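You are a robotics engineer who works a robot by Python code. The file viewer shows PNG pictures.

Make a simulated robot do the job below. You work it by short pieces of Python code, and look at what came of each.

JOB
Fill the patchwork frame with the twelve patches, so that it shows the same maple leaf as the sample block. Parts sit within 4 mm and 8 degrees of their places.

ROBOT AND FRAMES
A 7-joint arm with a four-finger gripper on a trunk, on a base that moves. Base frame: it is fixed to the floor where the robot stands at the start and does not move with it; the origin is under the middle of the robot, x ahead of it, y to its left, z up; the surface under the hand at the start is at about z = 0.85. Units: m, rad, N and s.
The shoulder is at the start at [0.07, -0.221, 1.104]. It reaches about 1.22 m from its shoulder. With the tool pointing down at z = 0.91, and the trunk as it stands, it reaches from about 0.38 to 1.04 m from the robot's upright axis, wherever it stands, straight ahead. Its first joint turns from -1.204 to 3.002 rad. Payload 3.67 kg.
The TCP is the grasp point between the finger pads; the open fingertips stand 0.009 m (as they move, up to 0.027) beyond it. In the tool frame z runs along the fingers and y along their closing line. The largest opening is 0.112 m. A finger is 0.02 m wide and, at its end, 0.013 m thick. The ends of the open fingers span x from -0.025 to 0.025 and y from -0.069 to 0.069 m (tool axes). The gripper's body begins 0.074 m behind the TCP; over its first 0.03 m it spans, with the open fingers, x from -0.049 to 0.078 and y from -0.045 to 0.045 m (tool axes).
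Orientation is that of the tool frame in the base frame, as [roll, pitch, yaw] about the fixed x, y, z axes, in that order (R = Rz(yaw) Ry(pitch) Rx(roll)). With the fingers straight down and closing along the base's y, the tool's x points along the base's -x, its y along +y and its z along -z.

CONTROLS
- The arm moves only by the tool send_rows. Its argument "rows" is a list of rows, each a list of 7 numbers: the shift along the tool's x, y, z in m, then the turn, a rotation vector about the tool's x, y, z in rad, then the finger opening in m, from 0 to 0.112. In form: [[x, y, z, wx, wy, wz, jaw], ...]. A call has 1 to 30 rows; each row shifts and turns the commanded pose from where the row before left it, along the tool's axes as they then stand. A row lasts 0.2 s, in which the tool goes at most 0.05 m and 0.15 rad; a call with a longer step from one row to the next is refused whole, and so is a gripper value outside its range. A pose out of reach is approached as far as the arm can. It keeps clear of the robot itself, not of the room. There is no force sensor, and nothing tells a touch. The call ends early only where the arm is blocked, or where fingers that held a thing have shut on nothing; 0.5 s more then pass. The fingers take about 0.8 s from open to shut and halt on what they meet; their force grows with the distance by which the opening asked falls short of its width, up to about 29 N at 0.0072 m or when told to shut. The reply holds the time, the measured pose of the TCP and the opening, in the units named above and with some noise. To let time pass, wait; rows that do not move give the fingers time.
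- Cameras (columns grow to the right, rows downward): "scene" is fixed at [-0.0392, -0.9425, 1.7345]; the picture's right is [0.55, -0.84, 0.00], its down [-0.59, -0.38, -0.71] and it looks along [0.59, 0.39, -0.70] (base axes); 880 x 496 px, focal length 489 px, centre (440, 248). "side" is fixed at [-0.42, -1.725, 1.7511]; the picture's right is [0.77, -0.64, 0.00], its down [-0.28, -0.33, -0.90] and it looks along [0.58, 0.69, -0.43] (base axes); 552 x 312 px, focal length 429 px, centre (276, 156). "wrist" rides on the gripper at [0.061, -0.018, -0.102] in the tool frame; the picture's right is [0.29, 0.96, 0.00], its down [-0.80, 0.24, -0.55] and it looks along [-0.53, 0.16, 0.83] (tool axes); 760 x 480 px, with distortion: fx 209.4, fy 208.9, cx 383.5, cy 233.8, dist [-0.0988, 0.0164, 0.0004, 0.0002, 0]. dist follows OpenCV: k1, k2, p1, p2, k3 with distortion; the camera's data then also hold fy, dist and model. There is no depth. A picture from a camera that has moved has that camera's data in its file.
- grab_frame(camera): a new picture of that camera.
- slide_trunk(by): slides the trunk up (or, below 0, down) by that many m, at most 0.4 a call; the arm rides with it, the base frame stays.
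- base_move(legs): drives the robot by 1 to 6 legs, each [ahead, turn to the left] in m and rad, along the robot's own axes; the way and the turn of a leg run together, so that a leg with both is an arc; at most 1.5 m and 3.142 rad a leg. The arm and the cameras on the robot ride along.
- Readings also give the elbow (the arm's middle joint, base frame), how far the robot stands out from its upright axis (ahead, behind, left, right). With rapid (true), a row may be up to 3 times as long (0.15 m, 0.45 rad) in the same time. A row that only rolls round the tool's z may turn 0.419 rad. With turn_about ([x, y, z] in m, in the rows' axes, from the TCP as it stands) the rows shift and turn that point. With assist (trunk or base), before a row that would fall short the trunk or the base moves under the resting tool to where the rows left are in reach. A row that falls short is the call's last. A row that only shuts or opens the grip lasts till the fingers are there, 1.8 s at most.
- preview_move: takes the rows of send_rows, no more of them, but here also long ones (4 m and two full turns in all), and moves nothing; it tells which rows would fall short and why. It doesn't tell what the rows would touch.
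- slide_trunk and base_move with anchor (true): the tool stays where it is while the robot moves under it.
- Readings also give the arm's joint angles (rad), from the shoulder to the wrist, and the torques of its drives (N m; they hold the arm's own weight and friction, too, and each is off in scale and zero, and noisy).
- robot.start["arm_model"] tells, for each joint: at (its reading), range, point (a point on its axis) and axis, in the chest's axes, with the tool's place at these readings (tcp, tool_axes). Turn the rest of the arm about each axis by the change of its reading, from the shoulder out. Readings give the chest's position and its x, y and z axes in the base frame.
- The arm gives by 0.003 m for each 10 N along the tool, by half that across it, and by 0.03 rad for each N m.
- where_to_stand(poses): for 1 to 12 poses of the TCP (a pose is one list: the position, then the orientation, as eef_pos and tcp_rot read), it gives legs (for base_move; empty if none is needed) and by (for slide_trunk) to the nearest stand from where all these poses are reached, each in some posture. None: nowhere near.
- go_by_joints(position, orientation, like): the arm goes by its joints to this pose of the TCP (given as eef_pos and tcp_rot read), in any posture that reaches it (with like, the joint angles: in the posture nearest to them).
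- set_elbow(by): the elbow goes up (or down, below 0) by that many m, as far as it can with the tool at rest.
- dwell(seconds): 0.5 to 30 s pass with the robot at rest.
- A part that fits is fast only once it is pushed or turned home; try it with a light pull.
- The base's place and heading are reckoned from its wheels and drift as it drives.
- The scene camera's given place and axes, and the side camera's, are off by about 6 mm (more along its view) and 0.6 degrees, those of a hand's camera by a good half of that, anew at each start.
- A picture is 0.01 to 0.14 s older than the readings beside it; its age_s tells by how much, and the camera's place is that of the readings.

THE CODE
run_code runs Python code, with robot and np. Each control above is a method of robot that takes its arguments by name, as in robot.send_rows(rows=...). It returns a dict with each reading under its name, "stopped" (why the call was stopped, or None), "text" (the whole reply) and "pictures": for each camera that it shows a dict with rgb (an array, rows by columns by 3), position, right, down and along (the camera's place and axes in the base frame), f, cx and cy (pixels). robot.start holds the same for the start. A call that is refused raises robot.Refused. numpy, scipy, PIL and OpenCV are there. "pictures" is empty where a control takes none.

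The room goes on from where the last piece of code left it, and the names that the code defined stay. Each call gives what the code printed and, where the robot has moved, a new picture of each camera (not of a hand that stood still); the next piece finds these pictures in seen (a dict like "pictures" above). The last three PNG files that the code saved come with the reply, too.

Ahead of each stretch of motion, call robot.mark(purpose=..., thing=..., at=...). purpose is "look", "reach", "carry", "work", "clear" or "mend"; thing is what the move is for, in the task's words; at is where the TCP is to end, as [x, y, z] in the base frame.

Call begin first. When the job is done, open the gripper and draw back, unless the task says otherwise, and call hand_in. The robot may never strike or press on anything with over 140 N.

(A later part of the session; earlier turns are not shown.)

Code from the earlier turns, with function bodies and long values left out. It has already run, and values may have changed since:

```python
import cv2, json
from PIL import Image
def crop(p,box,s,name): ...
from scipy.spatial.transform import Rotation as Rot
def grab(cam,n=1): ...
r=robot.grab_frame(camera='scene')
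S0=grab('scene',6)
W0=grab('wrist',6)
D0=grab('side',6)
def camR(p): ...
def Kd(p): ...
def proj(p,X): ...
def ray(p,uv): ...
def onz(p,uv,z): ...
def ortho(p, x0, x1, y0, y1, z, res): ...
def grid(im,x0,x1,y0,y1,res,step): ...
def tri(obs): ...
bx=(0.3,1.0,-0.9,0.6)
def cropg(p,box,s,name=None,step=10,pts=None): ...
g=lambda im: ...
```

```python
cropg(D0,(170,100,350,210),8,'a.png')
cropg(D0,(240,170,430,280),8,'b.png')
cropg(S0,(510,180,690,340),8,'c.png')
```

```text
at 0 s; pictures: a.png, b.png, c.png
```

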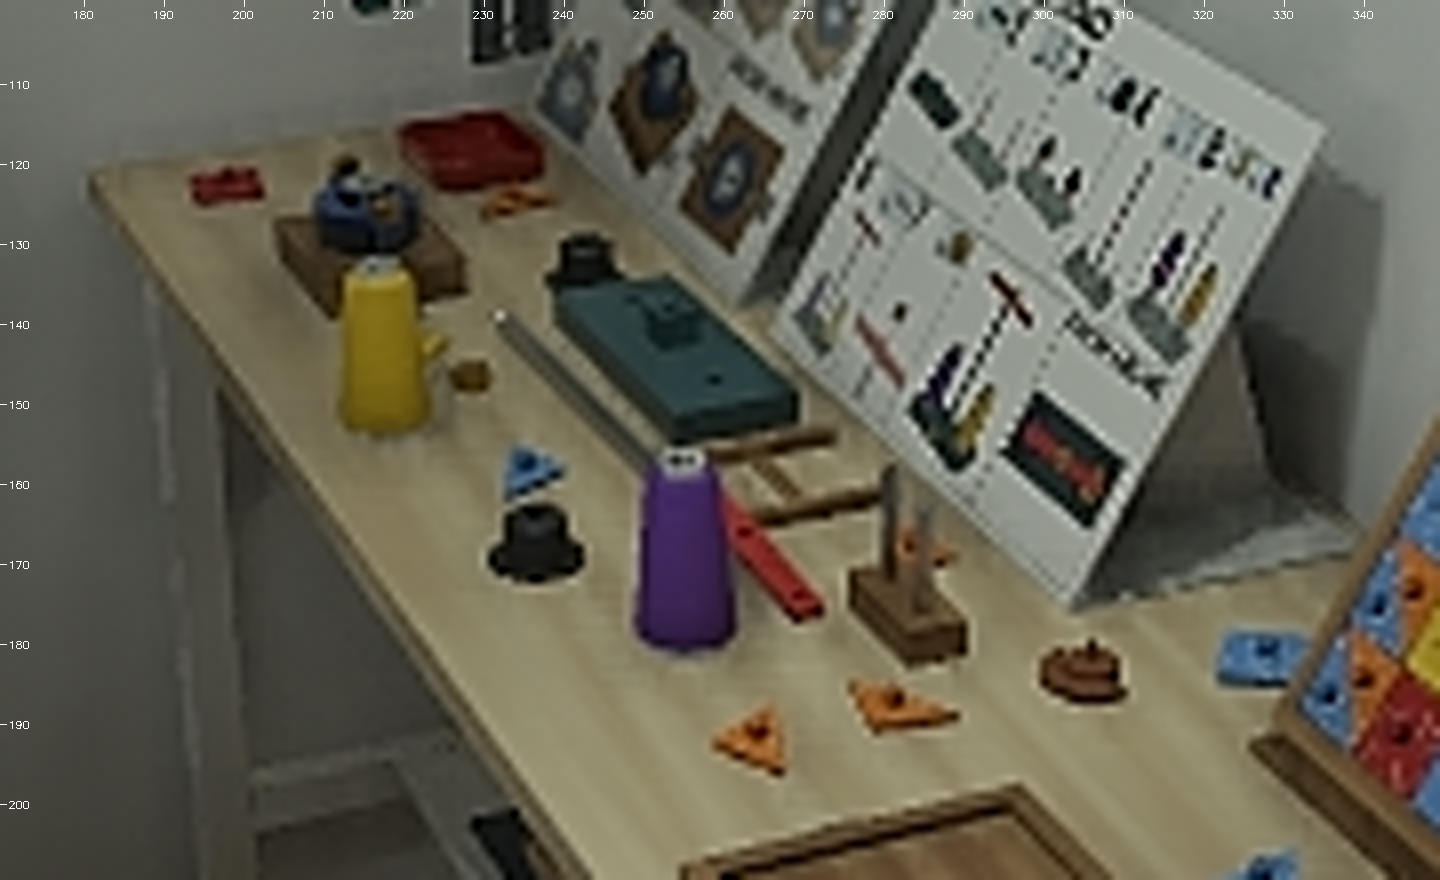

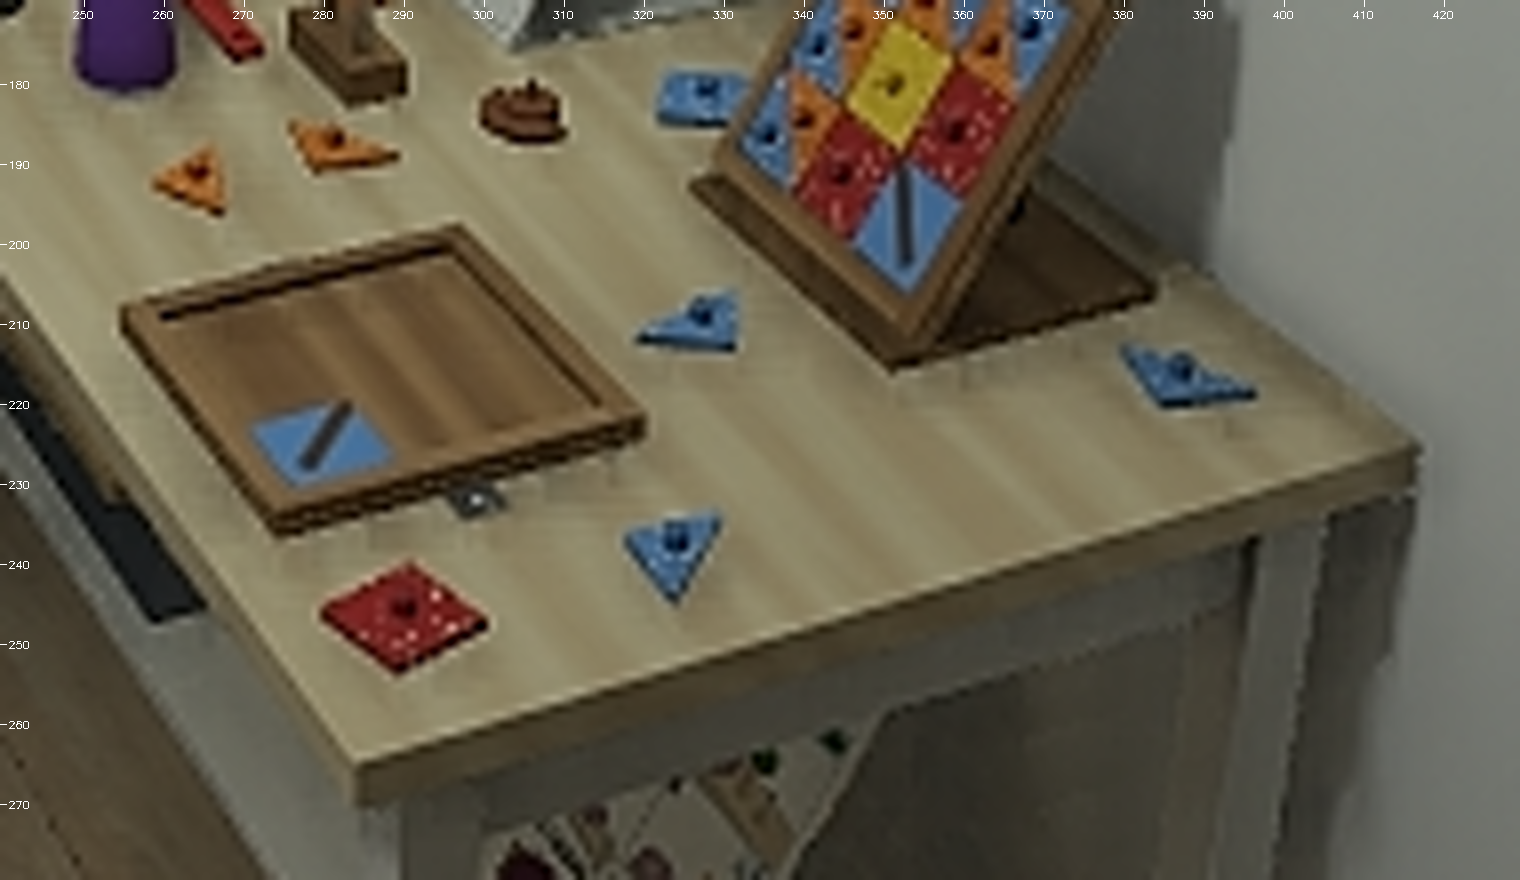

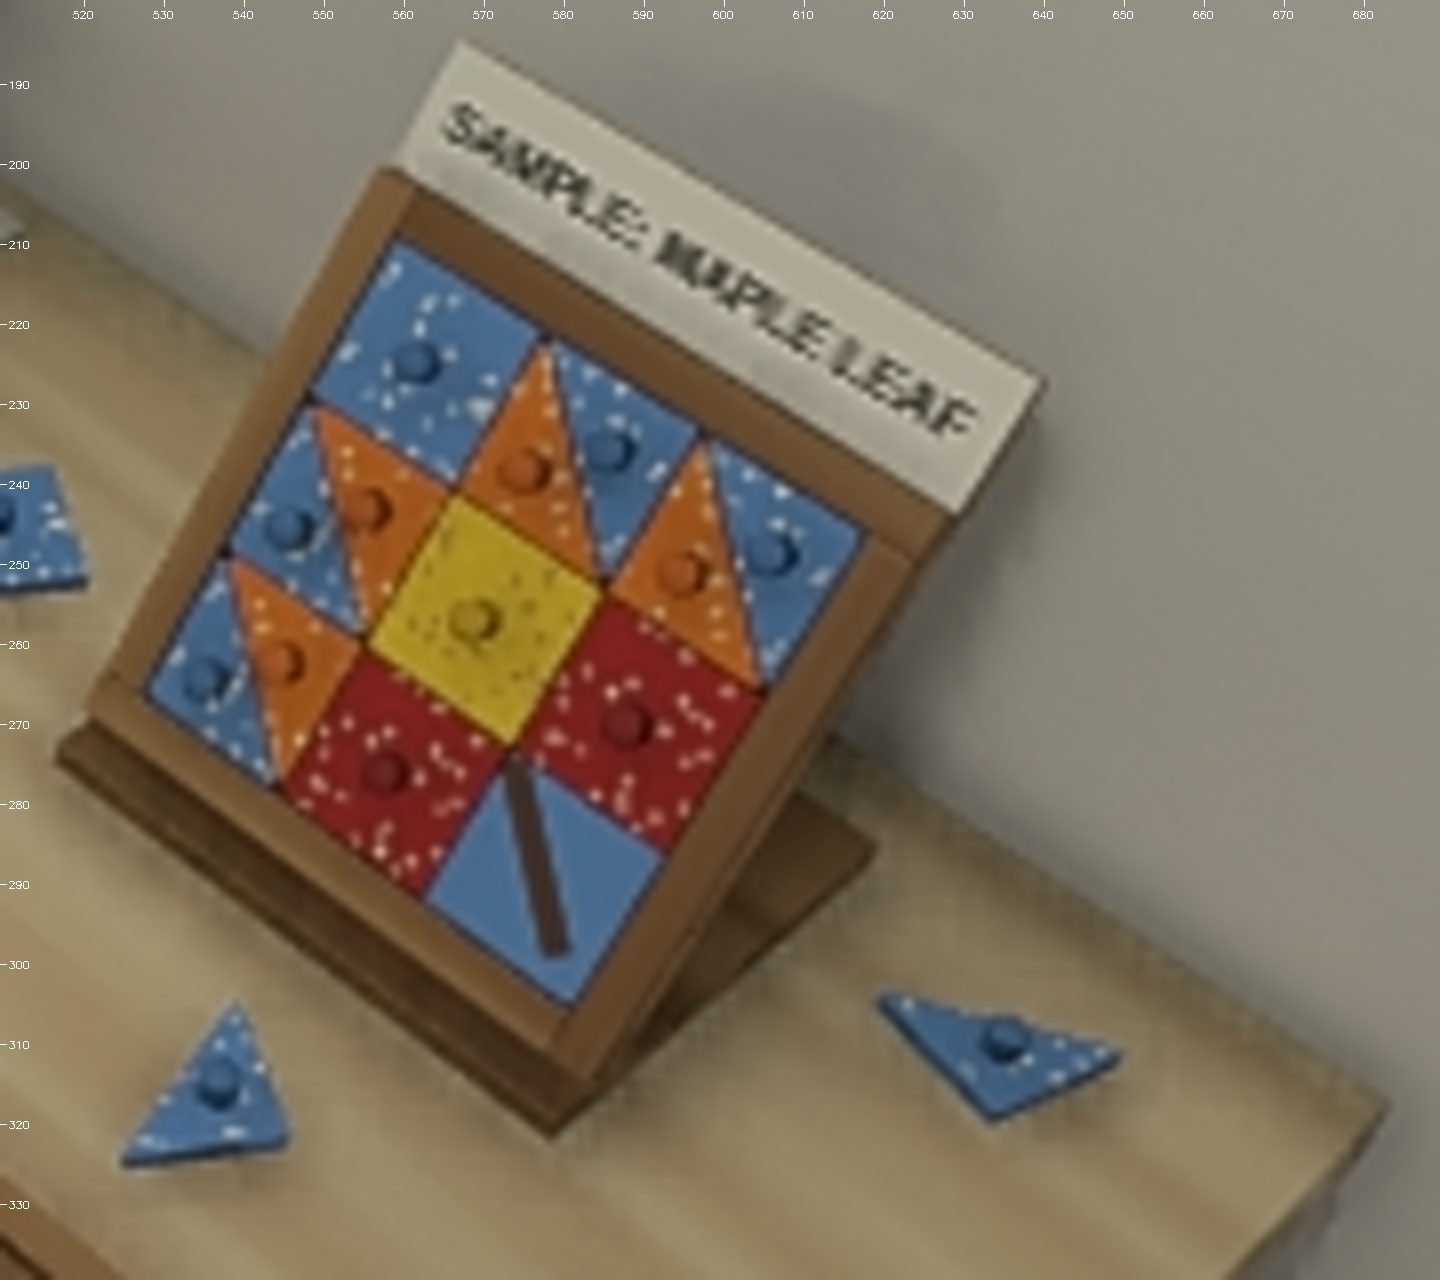

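```python
from scipy.optimize import least_squares
def cv(x0,y0,s): return lambda X,Y:(x0+(X+.5)/s-.5,y0+(Y+.5)/s-.5)
sA=cv(185,100,8); sB=cv(340,180,8); sC=cv(405,285,8); sD=cv(510,180,8); sG=cv(220,0,8)
wA=cv(0,0,4); wB=cv(180,130,4); wC=cv(0,0,2)
dA=cv(170,100,8); dB=cv(240,170,8)
# name: (obs, height above table or None)
C={
'tabFL':({'s':sA(65,292),'w':wC(1193,470),'d':dA(88,173)},0),
'hole1':({'s':sA(1213,509),'w':wB(781,402)},None),
'hole2':({'s':sA(1436,686),'w':wB(511,263),'d':dA(714,379)},None),
'sock':({'s':sA(1315,541),'w':wB(643,360)},None),
'blk1':({'s':sA(1079,378),'w':wB(939,498)},None),
'blk2':({'s':sB(8,458),'w':wA(1043,184)},None),
'nut':({'s':sA(976,714),'w':wB(866,143)},None),
'ycone':({'s':sA(793,611),'w':wC(821,245),'d':dA(376,263)},None),
'pcone':({'s':sB(336,416),'d':dA(682,459)},None),
'rh1':({'s':sB(249,289),'w':wA(1017,513)},None),
'rh2':({'s':sB(527,543),'w':wA(693,333)},None),
'rodtip':({'s':sA(966,557),'w':wB(966,326)},None),
'pic1':({'s':sB(1004,336),'w':wA(480,639),'d':dA(1089,528)},None),
'pic2':({'s':sB(1062,217),'w':wA(380,709),'d':dA(1128,466)},None),
'pic3':({'s':sB(779,169),'w':wA(735,762),'d':dA(1001,449)},None),
'bt1a':({'s':sA(1150,1014),'w':wA(1267,347)},0.005),
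'bt1b':({'s':sA(1113,887),'w':wA(1388,501)},0.005),
'bt1c':({'s':sA(1233,927),'w':wA(1263,487)},0.005),
'bs1':({'s':sB(1255,479),'w':wA(328,664)},0.005),
'bs2':({'s':sB(1413,464),'w':wA(161,549)},0.005),
'rs1':({'s':sA(268,287),'w':wB(1540,455)},0.005),
'rs2':({'s':sA(388,252),'w':wB(1463,507)},0.005),
'pin1':({'s':sB(685,332),'w':wA(360,400)},None),
'pin2':({'s':sB(782,410),'w':wA(92,272)},None),
'f1':({'s':sC(583,117),'d':dB(459,224)},None),
'f2':({'s':sC(1087,543),'d':dB(646,413)},None),
'f3':({'s':sC(77,485),'d':dB(121,306)},None),
'f4':({'s':sC(571,1012),'d':dB(280,538)},0),
'tabBR':({'s':sD(1391,1103),'d':dB(1421,446)},0),
'tabFR':({'s':(522.5,485.5),'d':dB(360,768)},0),
'st1':({'s':sD(552,1140),'d':dB(893,374)},0),
'r21':({'s':sC(831,1027),'d':dB(408,562)},0.005),
'r22':({'s':sC(923,1330),'d':dB(398,675)},0),
'scr':({'s':sC(870,815),'d':dB(477,499)},None),
'postTR':({'s':(514.5,130),'d':dA(1326,130)},None),
}
def adj(p,d):
    q=dict(p); R=Rot.from_rotvec(d[3:6]).as_matrix()@camR(p)
    q['position']=p['position']+d[:3]; q['right'],q['down'],q['along']=R.T; return q
cams={'s':S0,'w':W0,'d':D0}; names=list(C)
X0=np.array([tri([(cams[k],uv) for k,uv in C[n][0].items()])[0] for n in names])
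def res(v,show=False):
    cs={k:adj(cams[k],v[6*i:6*i+6]) for i,k in enumerate('swd')}
    zt=v[18]; X=v[19:].reshape(-1,3); r=[]
    for i,k in enumerate('swd'):
        s=0.55 if k=='w' else 1
        r+=list(v[6*i:6*i+3]/(0.006*s))+list(v[6*i+3:6*i+6]/(0.008*s))
    for n,x in zip(names,X):
        e=[]
        for k,uv in C[n][0].items(): e+=list((proj(cs[k],x)-uv)/0.4)
        if C[n][1] is not None: e.append((x[2]-zt-C[n][1])/0.001)
        if show: print(n,x,np.round(e,1))
        r+=e
    return np.array(r)
sol=least_squares(res,np.r_[np.zeros(18),0.85,X0.ravel()],loss='soft_l1',x_scale=0.01)
res(sol.x,True); print(sol.x[:18].reshape(3,6),sol.x[18])
S1,W1,D1=[adj(cams[k],sol.x[6*i:6*i+6]) for i,k in enumerate('swd')]
```

```text
tabFL [0.6874 0.4682 0.8453] [-0.2  0.6 -0.3  0.2 -0.4 -1.1  0.1]
hole1 [ 0.8098 -0.0428  0.8701] [ 0.3 -0.3  0.1 -0.2]
hole2 [ 0.7737 -0.1773  0.8695] [-0.1 -0.4  0.  -0.1  0.3  0.4]
sock [ 0.7917 -0.1104  0.8934] [-0.1  0.1 -0.1  0.1]
blk1 [0.8405 0.0511 0.8753] [ 0.1 -0.1  0.1 -0.1]
blk2 [ 0.5754 -0.2642  0.8735] [ 0.7 -0.3  0.2 -0.2]
nut [ 0.6823 -0.0419  0.8574] [ 0.3 -0.1  0.1 -0.1]
ycone [ 0.6078 -0.0572  0.9558] [ 0.5  0.   0.2 -0.1  0.2 -0.1]
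pcone [ 0.5826 -0.3947  0.954 ] [-0.1  0.1  0.2 -0.1]
rh1 [ 0.6837 -0.2728  0.8679] [ 0. -0.  0. -0.]
rh2 [ 0.6519 -0.4083  0.8513] [ 0.3 -0.3  0.2 -0.2]
rodtip [0.7545 0.0347 0.85  ] [-0.2  0.1 -0.1  0.1]
pic1 [ 0.7872 -0.5003  0.883 ] [-0.6 -0.  -0.2  0.3  0.3  1.4]
pic2 [ 0.8085 -0.5072  0.9199] [-0.5  1.1 -0.2  0.6 -0.   0.1]
pic3 [ 0.8163 -0.3952  0.8842] [-0.3 -0.3 -0.1  0.1  0.1  1.7]
bt1a [ 0.6047 -0.1913  0.8498] [-0.1 -0.6 -0.1 -0.1 -0.5]
bt1b [ 0.6452 -0.1367  0.8495] [-1.  -0.6 -0.5  0.  -0.7]
bt1c [ 0.6531 -0.1851  0.8497] [ 0.1 -0.9 -0.  -0.3 -0.5]
bs1 [ 0.82   -0.6065  0.8511] [ 24.   -1.5   0.7 -21.6   0.9]
bs2 [ 0.7997 -0.6455  0.8535] [ 0.  28.1  0.1  0.3  3.3]
rs1 [0.7309 0.3962 0.8504] [-0.6  0.4 -0.3  0.3  0.2]
rs2 [0.7771 0.3764 0.8501] [ 0.7  0.1  0.5 -0.  -0.1]
pin1 [ 0.6868 -0.4447  0.9315] [-0.7  1.  -0.2  0.5]
pin2 [ 0.6755 -0.4878  0.9315] [-0.2  0.2 -0.1  0.1]
f1 [ 0.6005 -0.646   0.8593] [-0.3  0.3  0.8 -0.4]
f2 [ 0.5497 -0.8255  0.8604] [-0.1  0.1  0.3 -0.2]
f3 [ 0.4216 -0.5963  0.8594] [ 0.3 -0.2 -0.7  0.2]
f4 [ 0.3723 -0.7747  0.8453] [ 0.1 -0.2 -0.4  0.6  0.1]
tabBR [ 0.8214 -1.0554  0.8447] [ 0.4  0.2 -0.4 -2.  -0.5]
tabFR [ 0.2985 -0.91    0.8449] [ 0.5 -0.1 -1.4 -0.2 -0.3]
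st1 [ 0.679  -0.8618  0.845 ] [ 0.2  0.1 -0.3 -0.5 -0.2]
r21 [ 0.4002 -0.8292  0.8504] [-0.2  0.   0.4  0.2  0.2]
r22 [ 0.3495 -0.8793  0.8455] [-0.2 -0.1  0.4  0.4  0.2]
scr [ 0.4565 -0.8117  0.8481] [ 0.1 -0.  -0.1  0.1]
postTR [ 0.9065 -0.5525  1.1093] [-0.2  0.3  0.5 -0.6]
[[ 0.003  -0.0015 -0.0018 -0.0162  0.0042 -0.0052]
 [-0.0002  0.0002  0.0005  0.0116  0.0032  0.0045]
 [-0.0022  0.0006  0.0002  0.0052 -0.0016 -0.0057]] 0.845216714491823
at 0 s; pictures: none, as the robot has not moved
```

```python
del C['bs1'],C['bs2']
names=list(C)
X0=np.array([tri([(cams[k],uv) for k,uv in C[n][0].items()])[0] for n in names])
sol=least_squares(res,np.r_[np.zeros(18),0.85,X0.ravel()],loss='soft_l1',x_scale=0.01)
print(sol.x[:18].reshape(3,6),sol.x[18])
S1,W1,D1=[adj(cams[k],sol.x[6*i:6*i+6]) for i,k in enumerate('swd')]
PT=dict(zip(names,sol.x[19:].reshape(-1,3)))
bx=(0.25,1.1,-1.1,0.5)
Image.fromarray(grid(ortho(S1,*bx,0.850,0.001),*bx,0.001,0.1)).save('a.png')
def RT(r): return Rot.from_euler('xyz',r['tcp_rot']).as_matrix(),np.array(r['eef_pos'])
R0,t0=RT(robot.start)
print('cam in tool',R0.T@(W0['position']-t0)); print(R0.T@camR(W0))
for i in range(4):
    q=robot.grab_frame(camera='wrist')['pictures']['wrist']; print(q['position'],q['along'],q['right'])
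def intool(p,R,t):
    q=dict(p); q['position']=R.T@(p['position']-t); q['right'],q['down'],q['along']=(R.T@camR(p)).T; return q
for W in (W0,W1):
    Wt=intool(W,R0,t0)
    print(onz(Wt,[wB(470,113),wB(462,243),wB(456,305),wB(450,402),wB(1203,324),wB(1146,414),wB(1117,470),wB(1065,548)],0.009))
# sample block corners
for n,a,b in [('signTL',sD(459,37),(355.6,143)),('signTR',sD(1046,378),(385.5,159.5))]:
    print(n,tri([(S1,a),(D1,b)]))
for n,a,b in [('post2TL',(404,68.5),(292,90.5)),('post1TR',(391,62),(287,86.5)),('post1TL',(313.5,19),(257,70))]:
    print(n,tri([(S1,a),(D1,b)]))
print(onz(S1,[sA(1386,463),sB(985,477),sA(1464,530)],0.845))
```

```text
[[ 0.0034  0.0011 -0.0036 -0.0217 -0.0008 -0.004 ]
 [-0.0001 -0.0001  0.0007  0.0028  0.0005  0.004 ]
 [-0.0028 -0.0009  0.0007  0.0012 -0.0068 -0.0042]] 0.8438548917069203
cam in tool [ 0.0608 -0.019  -0.1004]
[[ 0.2891 -0.7968 -0.5306]
 [ 0.9573  0.2398  0.1615]
 [-0.0015 -0.5546  0.8321]]
[ 0.5972 -0.0956  1.2119] [ 0.5299  0.1609 -0.8327] [-0.2885  0.9574  0.0013]
[ 0.5972 -0.0956  1.2119] [ 0.5299  0.1609 -0.8327] [-0.2885  0.9574  0.0013]
[ 0.5972 -0.0956  1.2119] [ 0.5299  0.1609 -0.8327] [-0.2885  0.9574  0.0013]
[ 0.5972 -0.0956  1.2119] [ 0.5299  0.1609 -0.8327] [-0.2885  0.9574  0.0013]
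[[ 0.0235 -0.0543  0.009 ]
 [ 0.0049 -0.0538  0.009 ]
 [-0.0053 -0.054   0.009 ]
 [-0.0229 -0.0539  0.009 ]
 [ 0.0237  0.0529  0.009 ]
 [ 0.0067  0.0525  0.009 ]
 [-0.0048  0.0534  0.009 ]
 [-0.0231  0.0528  0.009 ]]
[[ 0.0233 -0.0541  0.009 ]
 [ 0.0046 -0.0536  0.009 ]
 [-0.0056 -0.0537  0.009 ]
 [-0.0234 -0.0535  0.009 ]
 [ 0.0238  0.0539  0.009 ]
 [ 0.0067  0.0535  0.009 ]
 [-0.0048  0.0545  0.009 ]
 [-0.0233  0.054   0.009 ]]
signTL (array([ 0.8601, -0.7159,  1.0518]), [array([-0.6,  0.7]), array([ 0.3, -0.4])])
signTR (array([ 0.8097, -0.8982,  1.0582]), [array([ 0.5, -0.5]), array([-0.2,  0.3])])
post2TL (array([ 1.0151, -0.1553,  1.1113]), [array([-0.2,  0.3]), array([ 0.1, -0.1])])
post1TR (array([ 1.0168, -0.1116,  1.1201]), [array([ 0.4, -0.6]), array([-0.3,  0.3])])
post1TL (array([1.1462, 0.3064, 1.1058]), [array([ 0. , -0.1]), array([-0.,  0.])])
[[ 0.8954 -0.0551  0.845 ]
 [ 0.7667 -0.5119  0.845 ]
 [ 0.8783 -0.1074  0.845 ]]
at 0 s; pictures: a.png
```

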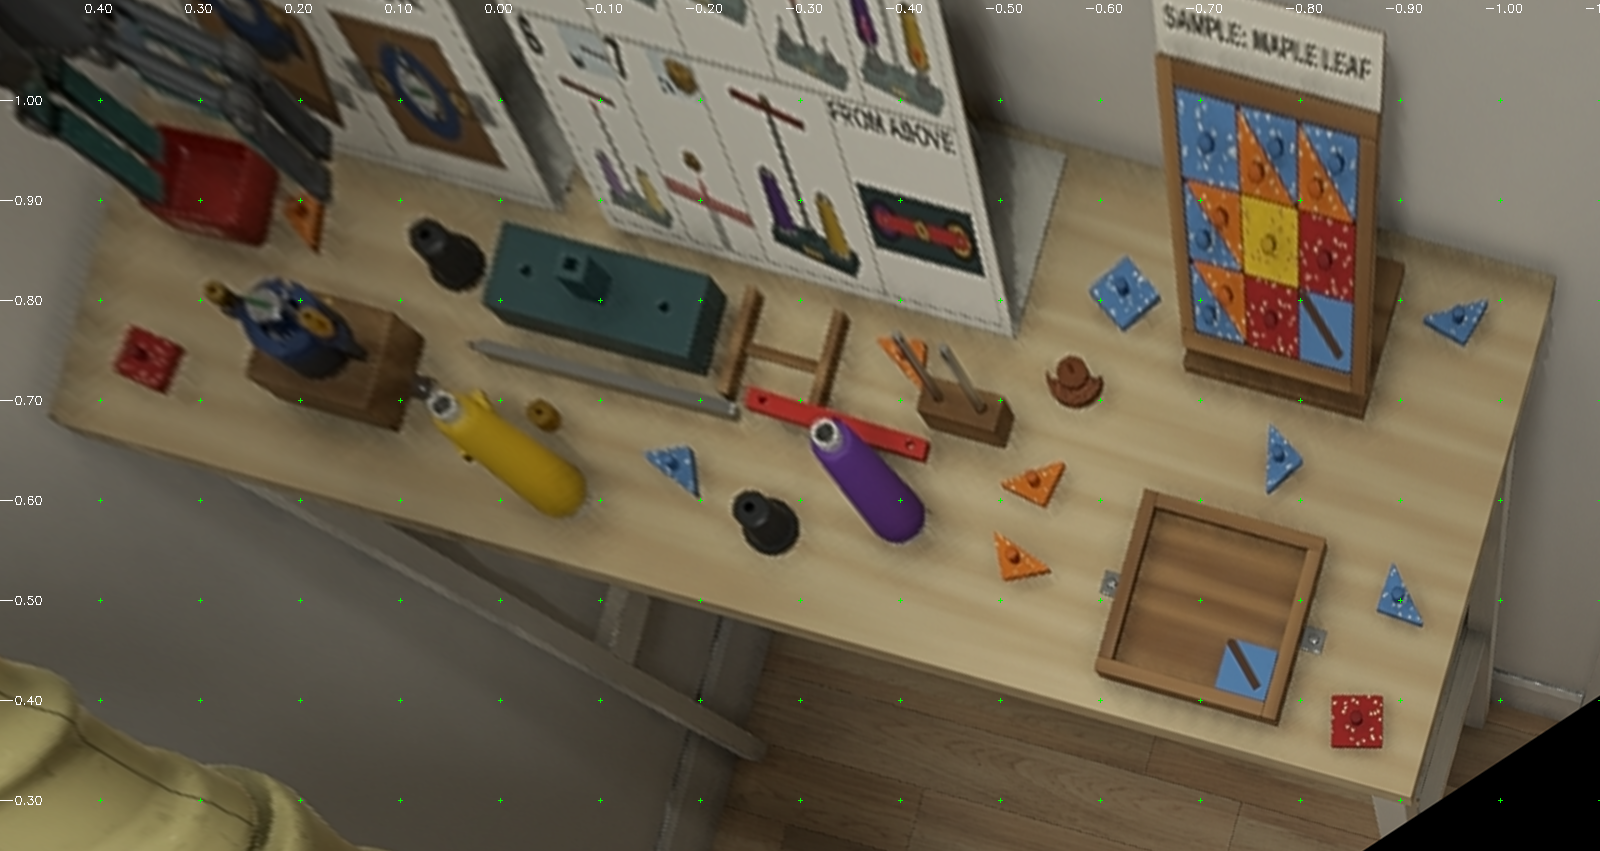

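```python
from scipy.ndimage import map_coordinates, gaussian_filter1d
ZT=0.8445
G=dict(a=0.050,l=0.0485,t=0.005,kr=0.0065,kh=0.010)
def R2(a): return np.array([[np.cos(a),-np.sin(a)],[np.sin(a),np.cos(a)]])
def poly(kind,G=G):
    # local outline about the centroid, CCW; triangle: right-angle corner on local +x
    if kind=='sq': h=G['a']/2; return np.array([[h,-h],[h,h],[-h,h],[-h,-h]])
    H=G['l']/np.sqrt(2); return np.array([[2*H/3,0],[-H/3,H],[-H/3,-H]])
def outline(kind,x,y,th,G=G): return poly(kind,G)@R2(th).T+[x,y]
def sil_edges(p,Q,z0,z1):
    E=[]
    for i in range(len(Q)):
        a,b=Q[i],Q[(i+1)%len(Q)]; n=np.array([(b-a)[1],-(b-a)[0]])
        z=z0 if n@(p['position'][:2]-a)>0 else z1
        E.append((np.r_[a,z],np.r_[b,z]))
    return E
def feat(rgb,col):
    f=rgb.astype(float); R_,G_,B_=f[...,0],f[...,1],f[...,2]
    return {'b':(B_-R_),'r':(R_*0.6-G_),'o':(0.25*R_-B_),'y':(0.3*R_-B_),'L':f.mean(-1),'D':-f.mean(-1)}[col]
def measure(p,F,a,b,rng=3,n=None,lo=0.12,hi=0.88,thr=4,mask=None):
    # F is high on the left side (seen from above) of a->b
    L=np.linalg.norm(proj(p,a)-proj(p,b)); n=n or int(np.clip(L/1.5,6,40))
    s=np.linspace(lo,hi,n)[:,None]; X=a+(b-a)*s
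    uv=proj(p,X); t=proj(p,X+(b-a)*0.01)-uv; t/=np.linalg.norm(t,axis=1,keepdims=True)+1e-12
    nn=np.c_[t[:,1],-t[:,0]]
    ds=np.arange(-rng-1,rng+1.01,0.25)
    P_=uv[:,None]+nn[:,None]*ds[None,:,None]
    pr=map_coordinates(F,[P_[...,1],P_[...,0]],order=1,mode='nearest')
    gr=gaussian_filter1d(pr,2.5,axis=1,order=1,mode='nearest')*4
    out=[]; Hh,Ww=F.shape
    for i in range(n):
        if not(3<uv[i,0]<Ww-4 and 3<uv[i,1]<Hh-4): continue
        if mask is not None and mask[int(uv[i,1]),int(uv[i,0])]: continue
        j=np.argmax(gr[i,3:-3])+3
        if gr[i,j]<thr or j in(3,len(ds)-4): continue
        y0,y1,y2=gr[i,j-1:j+2]; d=ds[j]+0.25*0.5*(y0-y2)/(y0-2*y1+y2-1e-9)
        out.append(uv[i]+nn[i]*d)
    return np.array(out).reshape(-1,2)
def norm_pts(p,uv):
    if len(uv)==0: return np.zeros((0,3))
    v=ray(p,uv)@camR(p); return v/v[:,2:]
def line_res(p,a,b,npts):
    R=np.array([p['right'],p['down'],p['along']]).T
    l=np.cross((a-p['position'])@R,(b-p['position'])@R); l/=np.linalg.norm(l[:2])
    return npts@l*p['f']
def fit_patch(views,kind,col,x0,z0,rngs=(5,3,2,2),masks=None):
    x=np.array(x0,float); Fs=[feat(p['rgb'],col) for p in views]
    masks=masks or [None]*len(views)
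    for rng in rngs:
        M=[[norm_pts(p,measure(p,F,a,b,rng,mask=m)) for a,b in sil_edges(p,outline(kind,*x),z0,z0+G['t'])] for p,F,m in zip(views,Fs,masks)]
        f=lambda x:np.concatenate([line_res(p,a,b,m) for p,Ms in zip(views,M) for (a,b),m in zip(sil_edges(p,outline(kind,*x),z0,z0+G['t']),Ms)])
        s=least_squares(f,x,loss='cauchy',f_scale=0.6,x_scale=[.001,.001,.03]); x=s.x
    return x,np.median(np.abs(s.fun)),len(s.fun)
def wire(kind,x,z0):
    Q=outline(kind,*x); L=[]
    for z in(z0,z0+G['t']):
        for i in range(len(Q)):
            L.append(np.linspace(np.r_[Q[i],z],np.r_[Q[(i+1)%len(Q)],z],14))
    a=np.linspace(0,2*np.pi,24)
    for z in (z0+G['t'],z0+G['t']+G['kh']):
        L.append(np.c_[x[0]+G['kr']*np.cos(a),x[1]+G['kr']*np.sin(a),np.full(24,z)])
    return np.concatenate(L)
def tile(p,X,size=380,margin=1.35,draw=True):
    uv=proj(p,X); c=(uv.min(0)+uv.max(0))/2; h=max(uv.max(0)-uv.min(0))/2*margin; s=size/(2*h)
    M=np.array([[s,0,size/2-s*c[0]],[0,s,size/2-s*c[1]]])
    im=cv2.warpAffine(p['rgb'],M,(size,size),flags=cv2.INTER_CUBIC)
    if draw:
        for q in uv: cv2.circle(im,tuple(np.round((M@np.r_[q,1])*16).astype(int)),14,(0,255,0),-1,cv2.LINE_AA,4)
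    return im
o2=lambda X,Y:np.array([1.1-Y/1000,0.5-X/1000])
def tri0(r,a,b):
    r,a,b=o2(*r),o2(*a),o2(*b); c=(r+a+b)/3; d=r-c; return [c[0],c[1],np.arctan2(d[1],d[0])]
PA={
'Y':['sq','y',[0.675,0.035,np.radians(32)]],
'R1':['sq','r',[0.741,0.351,np.radians(-24)]],
'R2':['sq','r',[0.379,-0.857,0]],
'BS':['sq','b',[0.807,-0.625,np.radians(42)]],
'B1':['tr','b',tri0((693,446),(645,453),(698,495))],
'B2':['tr','b',tri0((1302,459),(1270,424),(1268,492))],
'B3':['tr','b',tri0((1465,343),(1423,320),(1488,298))],
'B4':['tr','b',tri0((1377,610),(1393,563),(1422,625))],
'O1':['tr','o',tri0((283,207),(322,178),(318,250))],
'O2':['tr','o',tri0((926,340),(878,339),(923,389))],
'O3':['tr','o',tri0((1046,506),(1002,484),(1065,461))],
'O4':['tr','o',tri0((1003,580),(994,532),(1050,571))],
}
ts=[]
for n,(k,c,x0) in PA.items():
    V=W1 if n in('Y','O2') else S1
    x,e,m=fit_patch([V],k,c,x0,ZT,rngs=(3,2,2)); PA[n][2]=x
    print(n,x[:2],np.degrees(x[2]).round(1),round(e,2),m); ts.append(tile(V,wire(k,x,ZT)))
Image.fromarray(np.vstack([np.hstack(ts[i:i+4]) for i in(0,4,8)])).save('a.png')
for n in ('R1','B1','BS'):
    k,c,x0=PA[n]; print(n,fit_patch([W1],k,c,x0,ZT))
```

```text
Y [0.6766 0.0293] 30.0 0.58 72
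R1 [0.7432 0.3561] -23.6 0.08 32
R2 [ 0.38   -0.8566] -0.7 0.17 68
BS [ 0.8094 -0.6232] 40.8 0.08 42
B1 [ 0.6358 -0.1734] -37.0 0.1 30
B2 [ 0.6434 -0.7787] -92.8 0.08 42
B3 [ 0.7815 -0.9577] -164.7 0.07 46
B4 [ 0.5027 -0.8972] 116.2 0.13 52
O1 [0.8855 0.1952] 80.5 0.19 26
O2 [ 0.7443 -0.4085] -48.3 0.33 65
O3 [ 0.6175 -0.5352] -160.0 0.21 41
O4 [ 0.541 -0.515] 146.7 0.14 39
R1 (array([ 0.7444,  0.3558, -0.417 ]), np.float64(0.11566992921000266), 48)
B1 (array([ 0.6357, -0.1755, -0.6405]), np.float64(0.23214720052598278), 75)
BS (array([ 0.8082, -0.629 ,  0.7073]), np.float64(0.3220282950535689), 89)
at 0 s; pictures: a.png
```

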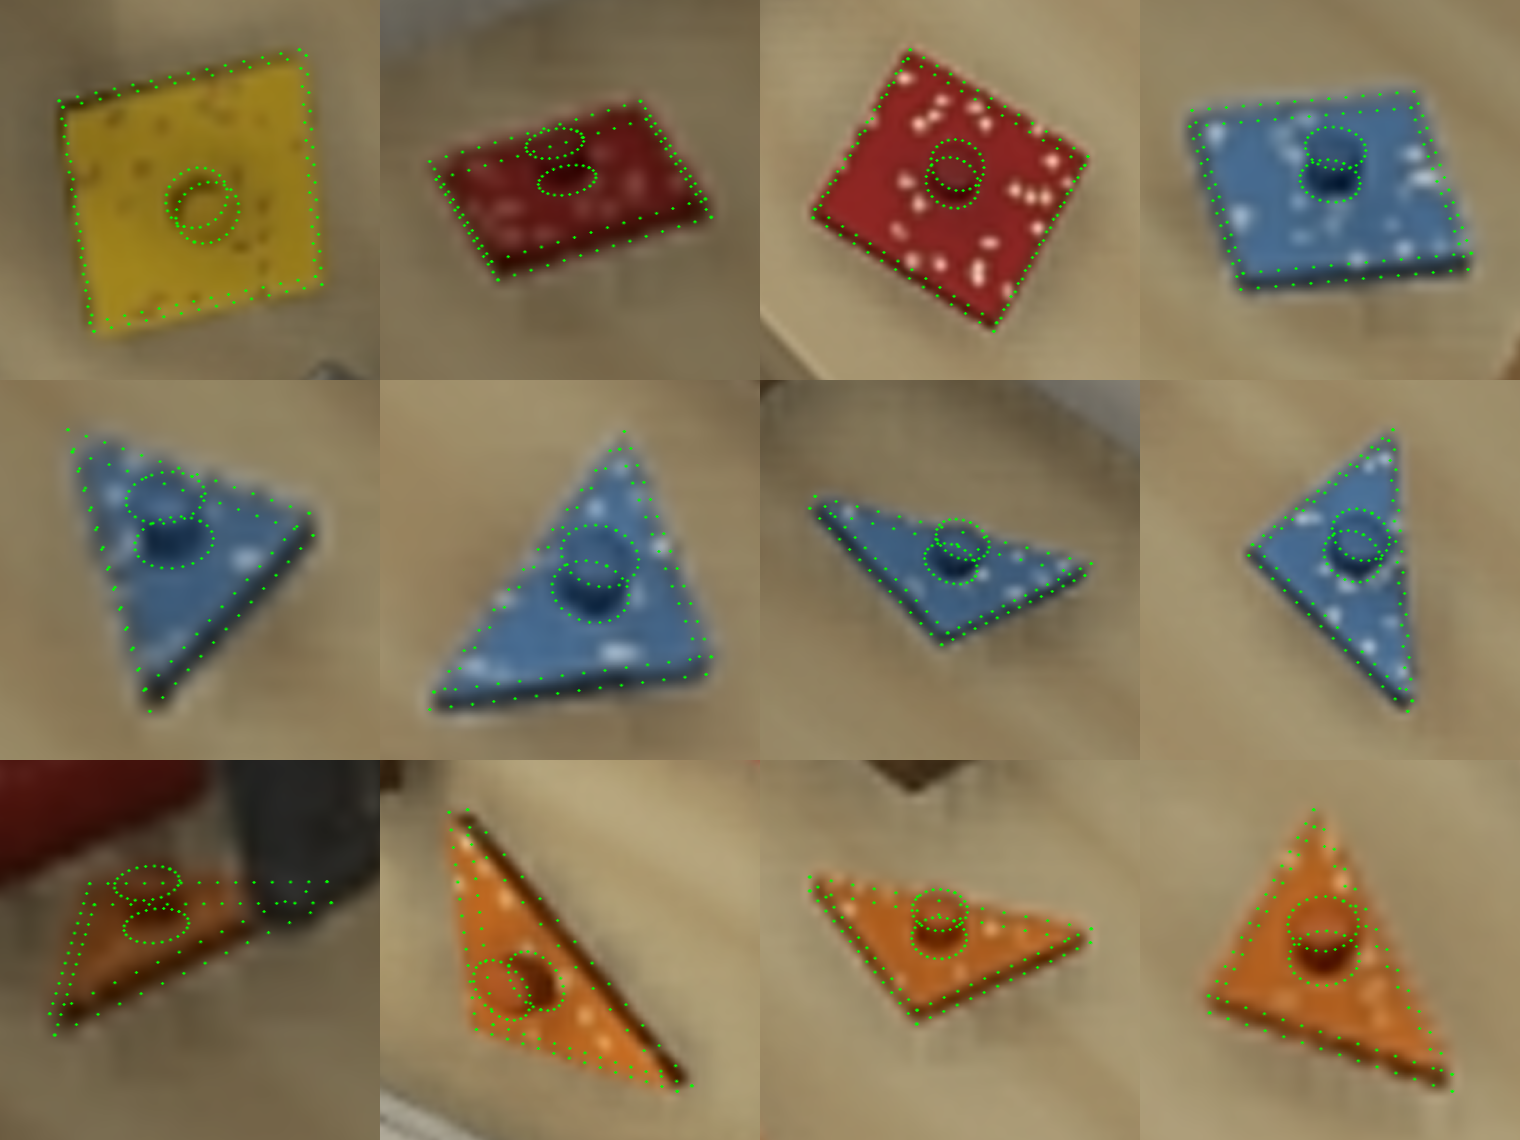

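```python
G.update(kr=0.006,kh=0.008)
def Rdown(psi):
    c,s=np.cos(psi),np.sin(psi); return np.array([[c,s,0],[s,-c,0],[0,0,-1.]])
KX=0.015
def tcp_for(xy,psi,z): return np.array([xy[0]-KX*np.cos(psi),xy[1]-KX*np.sin(psi),z])
def pose6(t,psi): return [float(v) for v in list(t)+list(Rot.from_matrix(Rdown(psi)).as_euler('xyz'))]
rad=np.radians
PSI=dict(R1=170,B4=125,O3=50,B3=165,O2=162,R2=135,Y=170,BS=165,O1=150,B1=143,O4=150,B2=100)
poses=[pose6(tcp_for(PA[n][2],rad(a),0.878),rad(a)) for n,a in PSI.items()]
print(robot.where_to_stand(poses=poses)['text'])
for n,a in PSI.items():
    t=tcp_for(PA[n][2],rad(a),0.878); R=Rdown(rad(a))
    row=list(R0.T@(t-t0))+list(Rot.from_matrix(R0.T@R).as_rotvec())+[0.03]
    print(n,robot.preview_move(rows=[[float(v) for v in row]])['text'])
Wt=intool(W0,R0,t0)
for nm,uv in [('pivL',wB(468,648)),('knL',wB(148,203)),('pivR',wB(1345,795)),('knR',wB(1445,540))]:
    v=ray(Wt,uv)[0]
    print(nm,[Wt['position']+v*(x-Wt['position'][0])/v[0] for x in(0.026,0.03,0.035)])
```

```text
legs: [[0.0, -0.464], [0.1677, 0.0], [0.0, 0.726]]
by: -0.1
R1 every row is in reach
B4 every row is in reach
O3 every row is in reach
B3 would fall short: row 1 (row 1: the arm is stretched; short by 0.045 m and 0.017 rad; no clear posture reaches the last pose from here; it does with the base 0.2 m ahead and 0.0 to the left; it does with the tool turned by [-0.454, -0.262, 0.0] rad about the base axes; with assist the robot looks for a place from which the rows are in reach)
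O2 every row is in reach
R2 every row is in reach
Y every row is in reach
BS every row is in reach
O1 every row is in reach
B1 every row is in reach
O4 every row is in reach
B2 every row is in reach
pivL [array([ 0.026 , -0.026 , -0.0737]), array([ 0.03  , -0.0252, -0.0768]), array([ 0.035 , -0.0242, -0.0806])]
knL [array([ 0.026 , -0.0641, -0.0391]), array([ 0.03  , -0.0589, -0.0461]), array([ 0.035 , -0.0524, -0.0549])]
pivR [array([ 0.026 ,  0.0255, -0.0731]), array([ 0.03  ,  0.0204, -0.0763]), array([ 0.035 ,  0.014 , -0.0802])]
knR [array([ 0.026 ,  0.0599, -0.0395]), array([ 0.03  ,  0.0508, -0.0465]), array([ 0.035 ,  0.0395, -0.0552])]
at 0 s; pictures: scene, wrist, side
```

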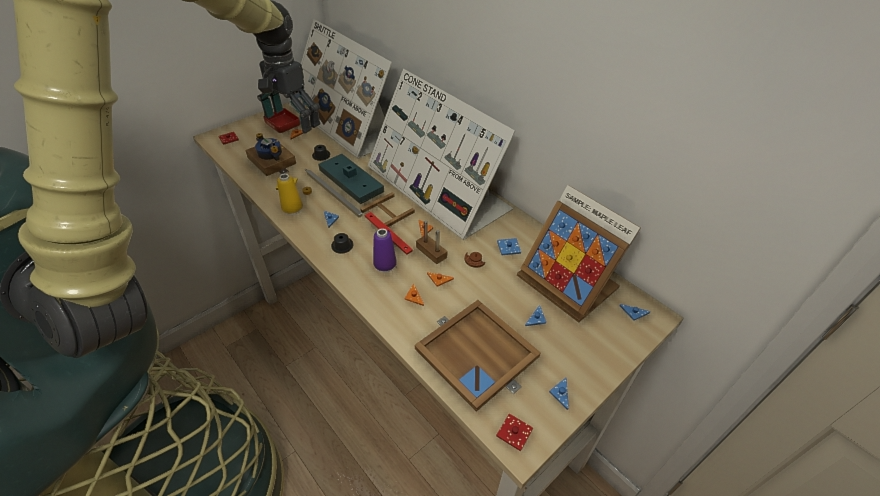

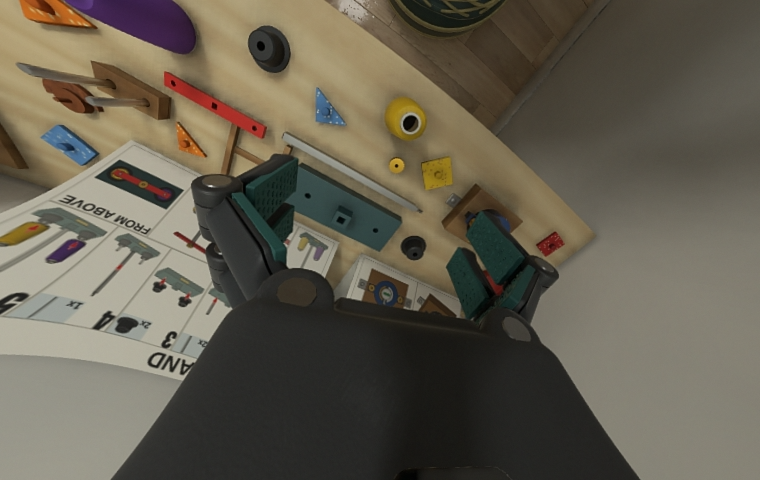

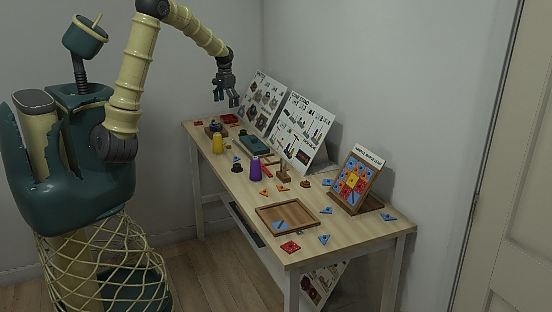

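```python
robot.mark(purpose='reach',thing='red square patch',at=[0.818,-0.077,1.111])
last=robot.base_move(legs=[[0.16,0.0]])
print(last['text'])
Wb=grab('wrist',6)
R1_,t1_=RT(last)
print(R1_.T@(Wb['position']-t1_)); print(R1_.T@camR(Wb)); print(Wb['position'])
for n,a in PSI.items():
    t=tcp_for(PA[n][2],rad(a),0.878); R=Rdown(rad(a))
    row=list(R1_.T@(t-t1_))+list(Rot.from_matrix(R1_.T@R).as_rotvec())+[0.03]
    print(n,robot.preview_move(rows=[[float(v) for v in row]])['text'])
for n in ('Y','R1','B1','BS','O2','O3'):
    k,c,x0=PA[n]
    try: print(n,fit_patch([Wb],k,c,x0,ZT,rngs=(8,5,3,2,2)),x0)
    except Exception as e: print(n,e)
```

```text
time_s: 1.9
eef_pos: [0.8216, -0.0746, 1.1114]
tcp_rot: [-3.14, 0.001, -3.135]
grip_width: 0.1118
joint angles: [2.805, 0.021, 0.307, 1.885, -0.145, -0.946, 0.37]
joint torques: [31.59, 3.49, 3.56, -15.63, -0.29, -0.21, 0.31]
elbow: [0.438, -0.2168, 1.5849]
trunk travel left (down, up): [-0.552, 0.288]
robot x, y, heading: [0.1639, 0.0001, 0.003]
stands out: [0.724, 0.28, 0.3, 0.3]
chest position: [0.1608, -0.0009, 1.1055]
chest axes: [[1.0, 0.0039, 0.0003], [-0.0039, 1.0, 0.0002], [-0.0003, -0.0002, 1.0]]
[ 0.0616 -0.0186 -0.1028]
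[[ 0.2871 -0.7974 -0.5307]
 [ 0.9579  0.2375  0.1613]
 [-0.0026 -0.5547  0.8321]]
[ 0.76   -0.0934  1.2142]
R1 every row is in reach
B4 every row is in reach
O3 every row is in reach
B3 every row is in reach
O2 every row is in reach
R2 every row is in reach
Y every row is in reach
BS every row is in reach
O1 every row is in reach
B1 every row is in reach
O4 every row is in reach
B2 every row is in reach
Y (array([0.6814, 0.0295, 0.558 ]), np.float64(0.5325167845848671), 90) [0.6766 0.0293 0.5237]
R1 (array([ 0.7488,  0.3543, -0.4296]), np.float64(0.12573719749135187), 61) [ 0.7432  0.3561 -0.412 ]
numpy/_core/fromnumeric.py:3860: RuntimeWarning: Mean of empty slice.
  return _methods._mean(a, axis=axis, dtype=dtype,
numpy/_core/_methods.py:144: RuntimeWarning: invalid value encountered in scalar divide
  ret = ret.dtype.type(ret / rcount)
B1 (array([ 0.6358, -0.1734, -0.6464]), np.float64(nan), 0) [ 0.6358 -0.1734 -0.6464]
BS (array([ 0.8042, -0.6191,  0.769 ]), np.float64(0.018965461084688773), 3) [ 0.8094 -0.6232  0.7122]
O2 (array([ 0.7459, -0.4105, -0.8474]), np.float64(0.3253282076039667), 81) [ 0.7443 -0.4085 -0.8434]
O3 (array([ 0.6175, -0.5352, -2.7923]), np.float64(nan), 0) [ 0.6175 -0.5352 -2.7923]
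at 2 s; pictures: scene, wrist, side
```

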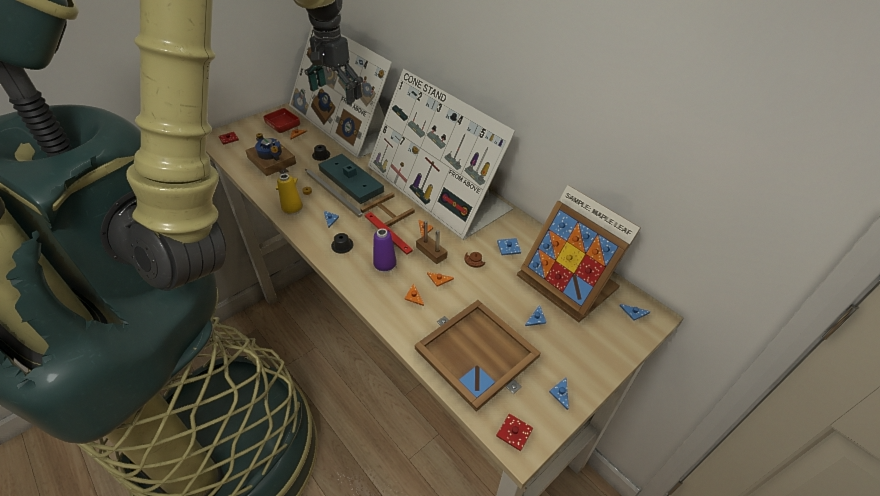

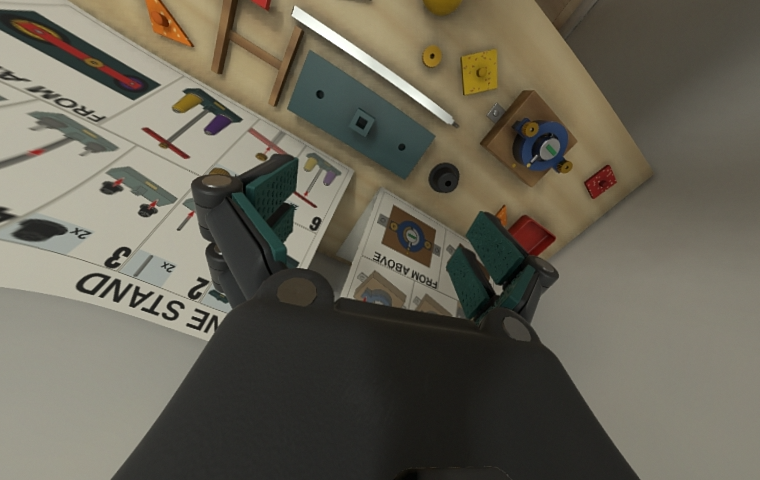

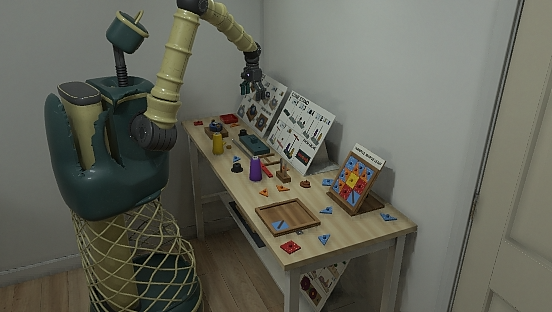

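```python
print(seen['wrist']['position'],Wb['position'])
S2=grab('scene',6); S2=dict(S1,rgb=S2['rgb'])
print(fit_patch([S2],'tr','o',PA['O1'][2],ZT,rngs=(3,2,2)))
CMD=dict(R=Rdown(np.pi+0.003),t=np.array([0.8208,-0.0752,1.1112]),psi=np.pi+0.003,jaw=0.112)
LOG=[]
def rounded(W,rr):
    W=[np.array(w,float) for w in W]; out=[W[0][None]]; cur=W[0]
    if np.isscalar(rr): rr=[rr]*(len(W)-2)
    for i in range(1,len(W)-1):
        a,b=W[i]-W[i-1],W[i+1]-W[i]; la,lb=np.linalg.norm(a),np.linalg.norm(b)
        r=rr[i-1]; ra,rb=(r,r) if np.isscalar(r) else r
        ra=min(ra,np.linalg.norm(W[i]-cur)); rb=min(rb,lb if i==len(W)-2 else lb/2)
        p0=W[i]-a/la*ra; p2=W[i]+b/lb*rb
        out.append(np.linspace(cur,p0,80)[1:]); s=np.linspace(0,1,80)[1:,None]
        out.append((1-s)**2*p0+2*s*(1-s)*W[i]+s*s*p2); cur=p2
    out.append(np.linspace(cur,W[-1],120)[1:]); return np.concatenate(out)
def ss(x):
    x=np.clip(x,0,1); return 0.5*x+0.5*x*x*(3-2*x)
def plan(W,psi=None,jaw=None,rr=0.06,turn=(0,0),jawr=(0,0),vmax=0.048,acc=0.012,dec=None):
    psi=CMD['psi'] if psi is None else psi; jaw=CMD['jaw'] if jaw is None else jaw; dec=dec or acc
    Pp=rounded([CMD['t']]+list(W),rr); ds=np.linalg.norm(np.diff(Pp,axis=0),axis=1); s=np.r_[0,np.cumsum(ds)]; L=s[-1]
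    ps=CMD['psi']+(psi-CMD['psi'])*ss((s-turn[0])/(L-turn[0]-turn[1]))
    jw=CMD['jaw']+(jaw-CMD['jaw'])*np.clip((s-jawr[0])/(L-jawr[0]-jawr[1]),0,1)
    if abs(jaw-CMD['jaw'])<0.02: jw=np.where(s>=jawr[0],jaw,CMD['jaw'])
    sm=(s[1:]+s[:-1])/2; v=np.minimum(vmax,np.minimum(np.sqrt(2*acc*sm+1e-7),np.sqrt(2*dec*(L-sm)+1e-7)))
    T=np.r_[0,np.cumsum(np.maximum(ds/v,np.abs(np.diff(ps))/0.14))]; N=int(np.ceil(T[-1])); tt=np.linspace(0,T[-1],N+1)[1:]
    return [(np.array([np.interp(t,T,Pp[:,k]) for k in range(3)]),np.interp(t,T,ps),jw[min(np.searchsorted(T,t),len(jw)-1)]) for t in tt]
def torows(tr):
    R,t=CMD['R'],CMD['t']; rows=[]
    for p,psi,j in tr:
        Rn=Rdown(psi); rows.append([float(v) for v in list(R.T@(p-t))+list(Rot.from_matrix(R.T@Rn).as_rotvec())+[j]]); R,t=Rn,p
    return rows
CAMT=np.array([0.061,-0.018,-0.102])
def run(tr):
    global last
    n=int(np.ceil(len(tr)/30)); k=int(np.ceil(len(tr)/n))
    for i in range(0,len(tr),k):
        part=tr[i:i+k]; rows=torows(part)
        pv=robot.preview_move(rows=rows)['text']
        if 'every row is in reach' not in pv: raise RuntimeError(pv)
        last=robot.send_rows(rows=rows)
        p,psi,j=part[-1]; CMD.update(R=Rdown(psi),t=p.copy(),psi=psi,jaw=j)
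        R,t=RT(last); w=robot.grab_frame(camera='wrist')['pictures']['wrist']
        LOG.append(dict(cmd=dict(CMD),r={k_:v for k_,v in last.items() if k_!='pictures'},cp=w['position'],cR=camR(w)))
        print(len(part),'rows; stopped',last['stopped'],'cmd',p,'err mm',np.round((t-p)*1e3,1),'cam',np.round((w['position']-CMD['R']@CAMT-p)*1e3,1),'rot mrad',np.round(Rot.from_matrix(R@CMD['R'].T).as_rotvec()*1e3,1),'grip',last['grip_width'],'q',last['joint angles'],'chest z',last['chest position'][2])
        if last['stopped']: raise RuntimeError(last['text'])
PA['R1'][2]=np.array([0.7465,0.3555,rad(-24)])
psi=rad(170); h=tcp_for(PA['R1'][2],psi,0.93)
robot.mark(purpose='reach',thing='red square patch',at=[float(h[0]),float(h[1]),0.878])
tr=plan([h+[0,0,0.10],h],psi,0.028,rr=[(0.15,0.09)],jawr=(0.05,0.1))
run(tr)
V_R1=grab('wrist',6); V_R1['cmd']=dict(CMD)
```

```text
[ 0.76   -0.0934  1.2142] [ 0.76   -0.0934  1.2142]
(array([0.886 , 0.1956, 1.4199]), np.float64(0.13719873072316574), 27)
15 rows; stopped None cmd [0.7613 0.3529 0.93  ] err mm [ 1.9  0.  -0.4] cam [ 2.9 -2.5 -0.7] rot mrad [ 0.2 -2.1  3.9] grip 0.0276 q [2.264, -0.305, 0.934, 1.497, -0.658, -0.967, 1.442] chest z 1.1056
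at 5 s; pictures: scene, wrist, side
```

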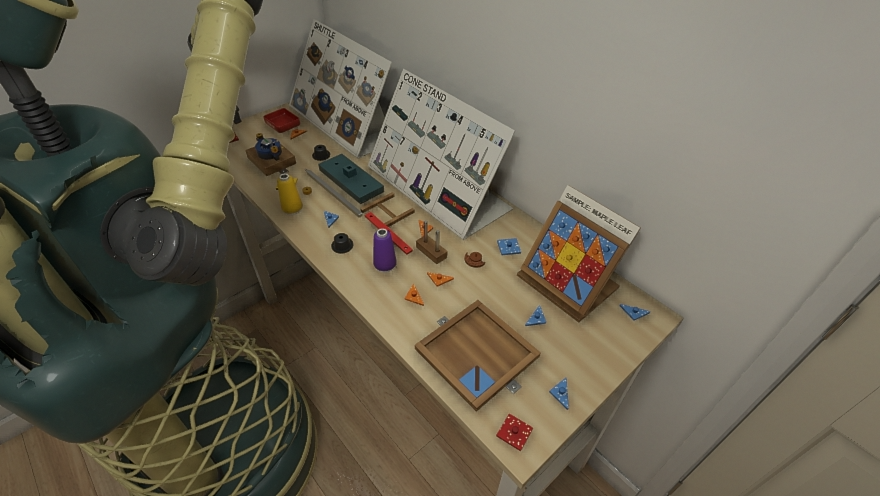

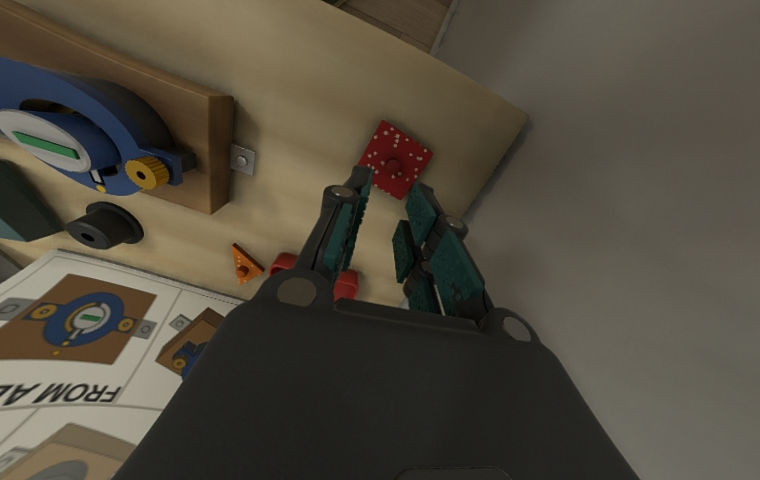

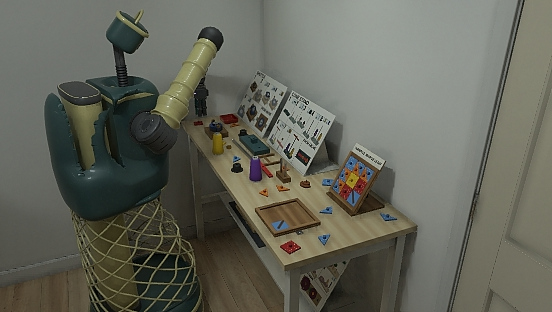

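```python
V_R1b=grab('wrist',12); V_R1['rgb']=V_R1b['rgb']
cropg(g(V_R1['rgb']),(310,110,480,300),7,'a.png')
Wm=((W0['rgb'].astype(float)+Wb['rgb'])/2).astype(np.uint8)
a=np.hstack([cropg(g(Wb['rgb']),(250,145,320,245),10),cropg(g(Wb['rgb']),(435,195,505,295),10)])
Image.fromarray(a).save('b.png')
a=np.hstack([cropg(g(W0['rgb']),(250,145,320,245),10),cropg(g(W0['rgb']),(435,195,505,295),10)])
Image.fromarray(a).save('c.png')
print(last['text'])
```

```text
time_s: 5.3
eef_pos: [0.7632, 0.3529, 0.9296]
tcp_rot: [3.141, 0.002, 2.971]
grip_width: 0.0276
joint angles: [2.264, -0.305, 0.934, 1.497, -0.658, -0.967, 1.442]
joint torques: [39.44, 20.0, 11.93, -12.47, -0.02, -0.23, 0.26]
elbow: [0.62, -0.0343, 1.3992]
joints allow a turn about the tool's z of: [0.0, -4.712]
trunk travel left (down, up): [-0.552, 0.288]
robot x, y, heading: [0.1635, 0.0001, 0.003]
stands out: [0.661, 0.28, 0.413, 0.306]
chest position: [0.1623, -0.0001, 1.1056]
chest axes: [[1.0, 0.0039, -0.0003], [-0.0039, 1.0, 0.0002], [0.0003, -0.0002, 1.0]]
at 5 s; pictures: a.png, b.png, c.png
```

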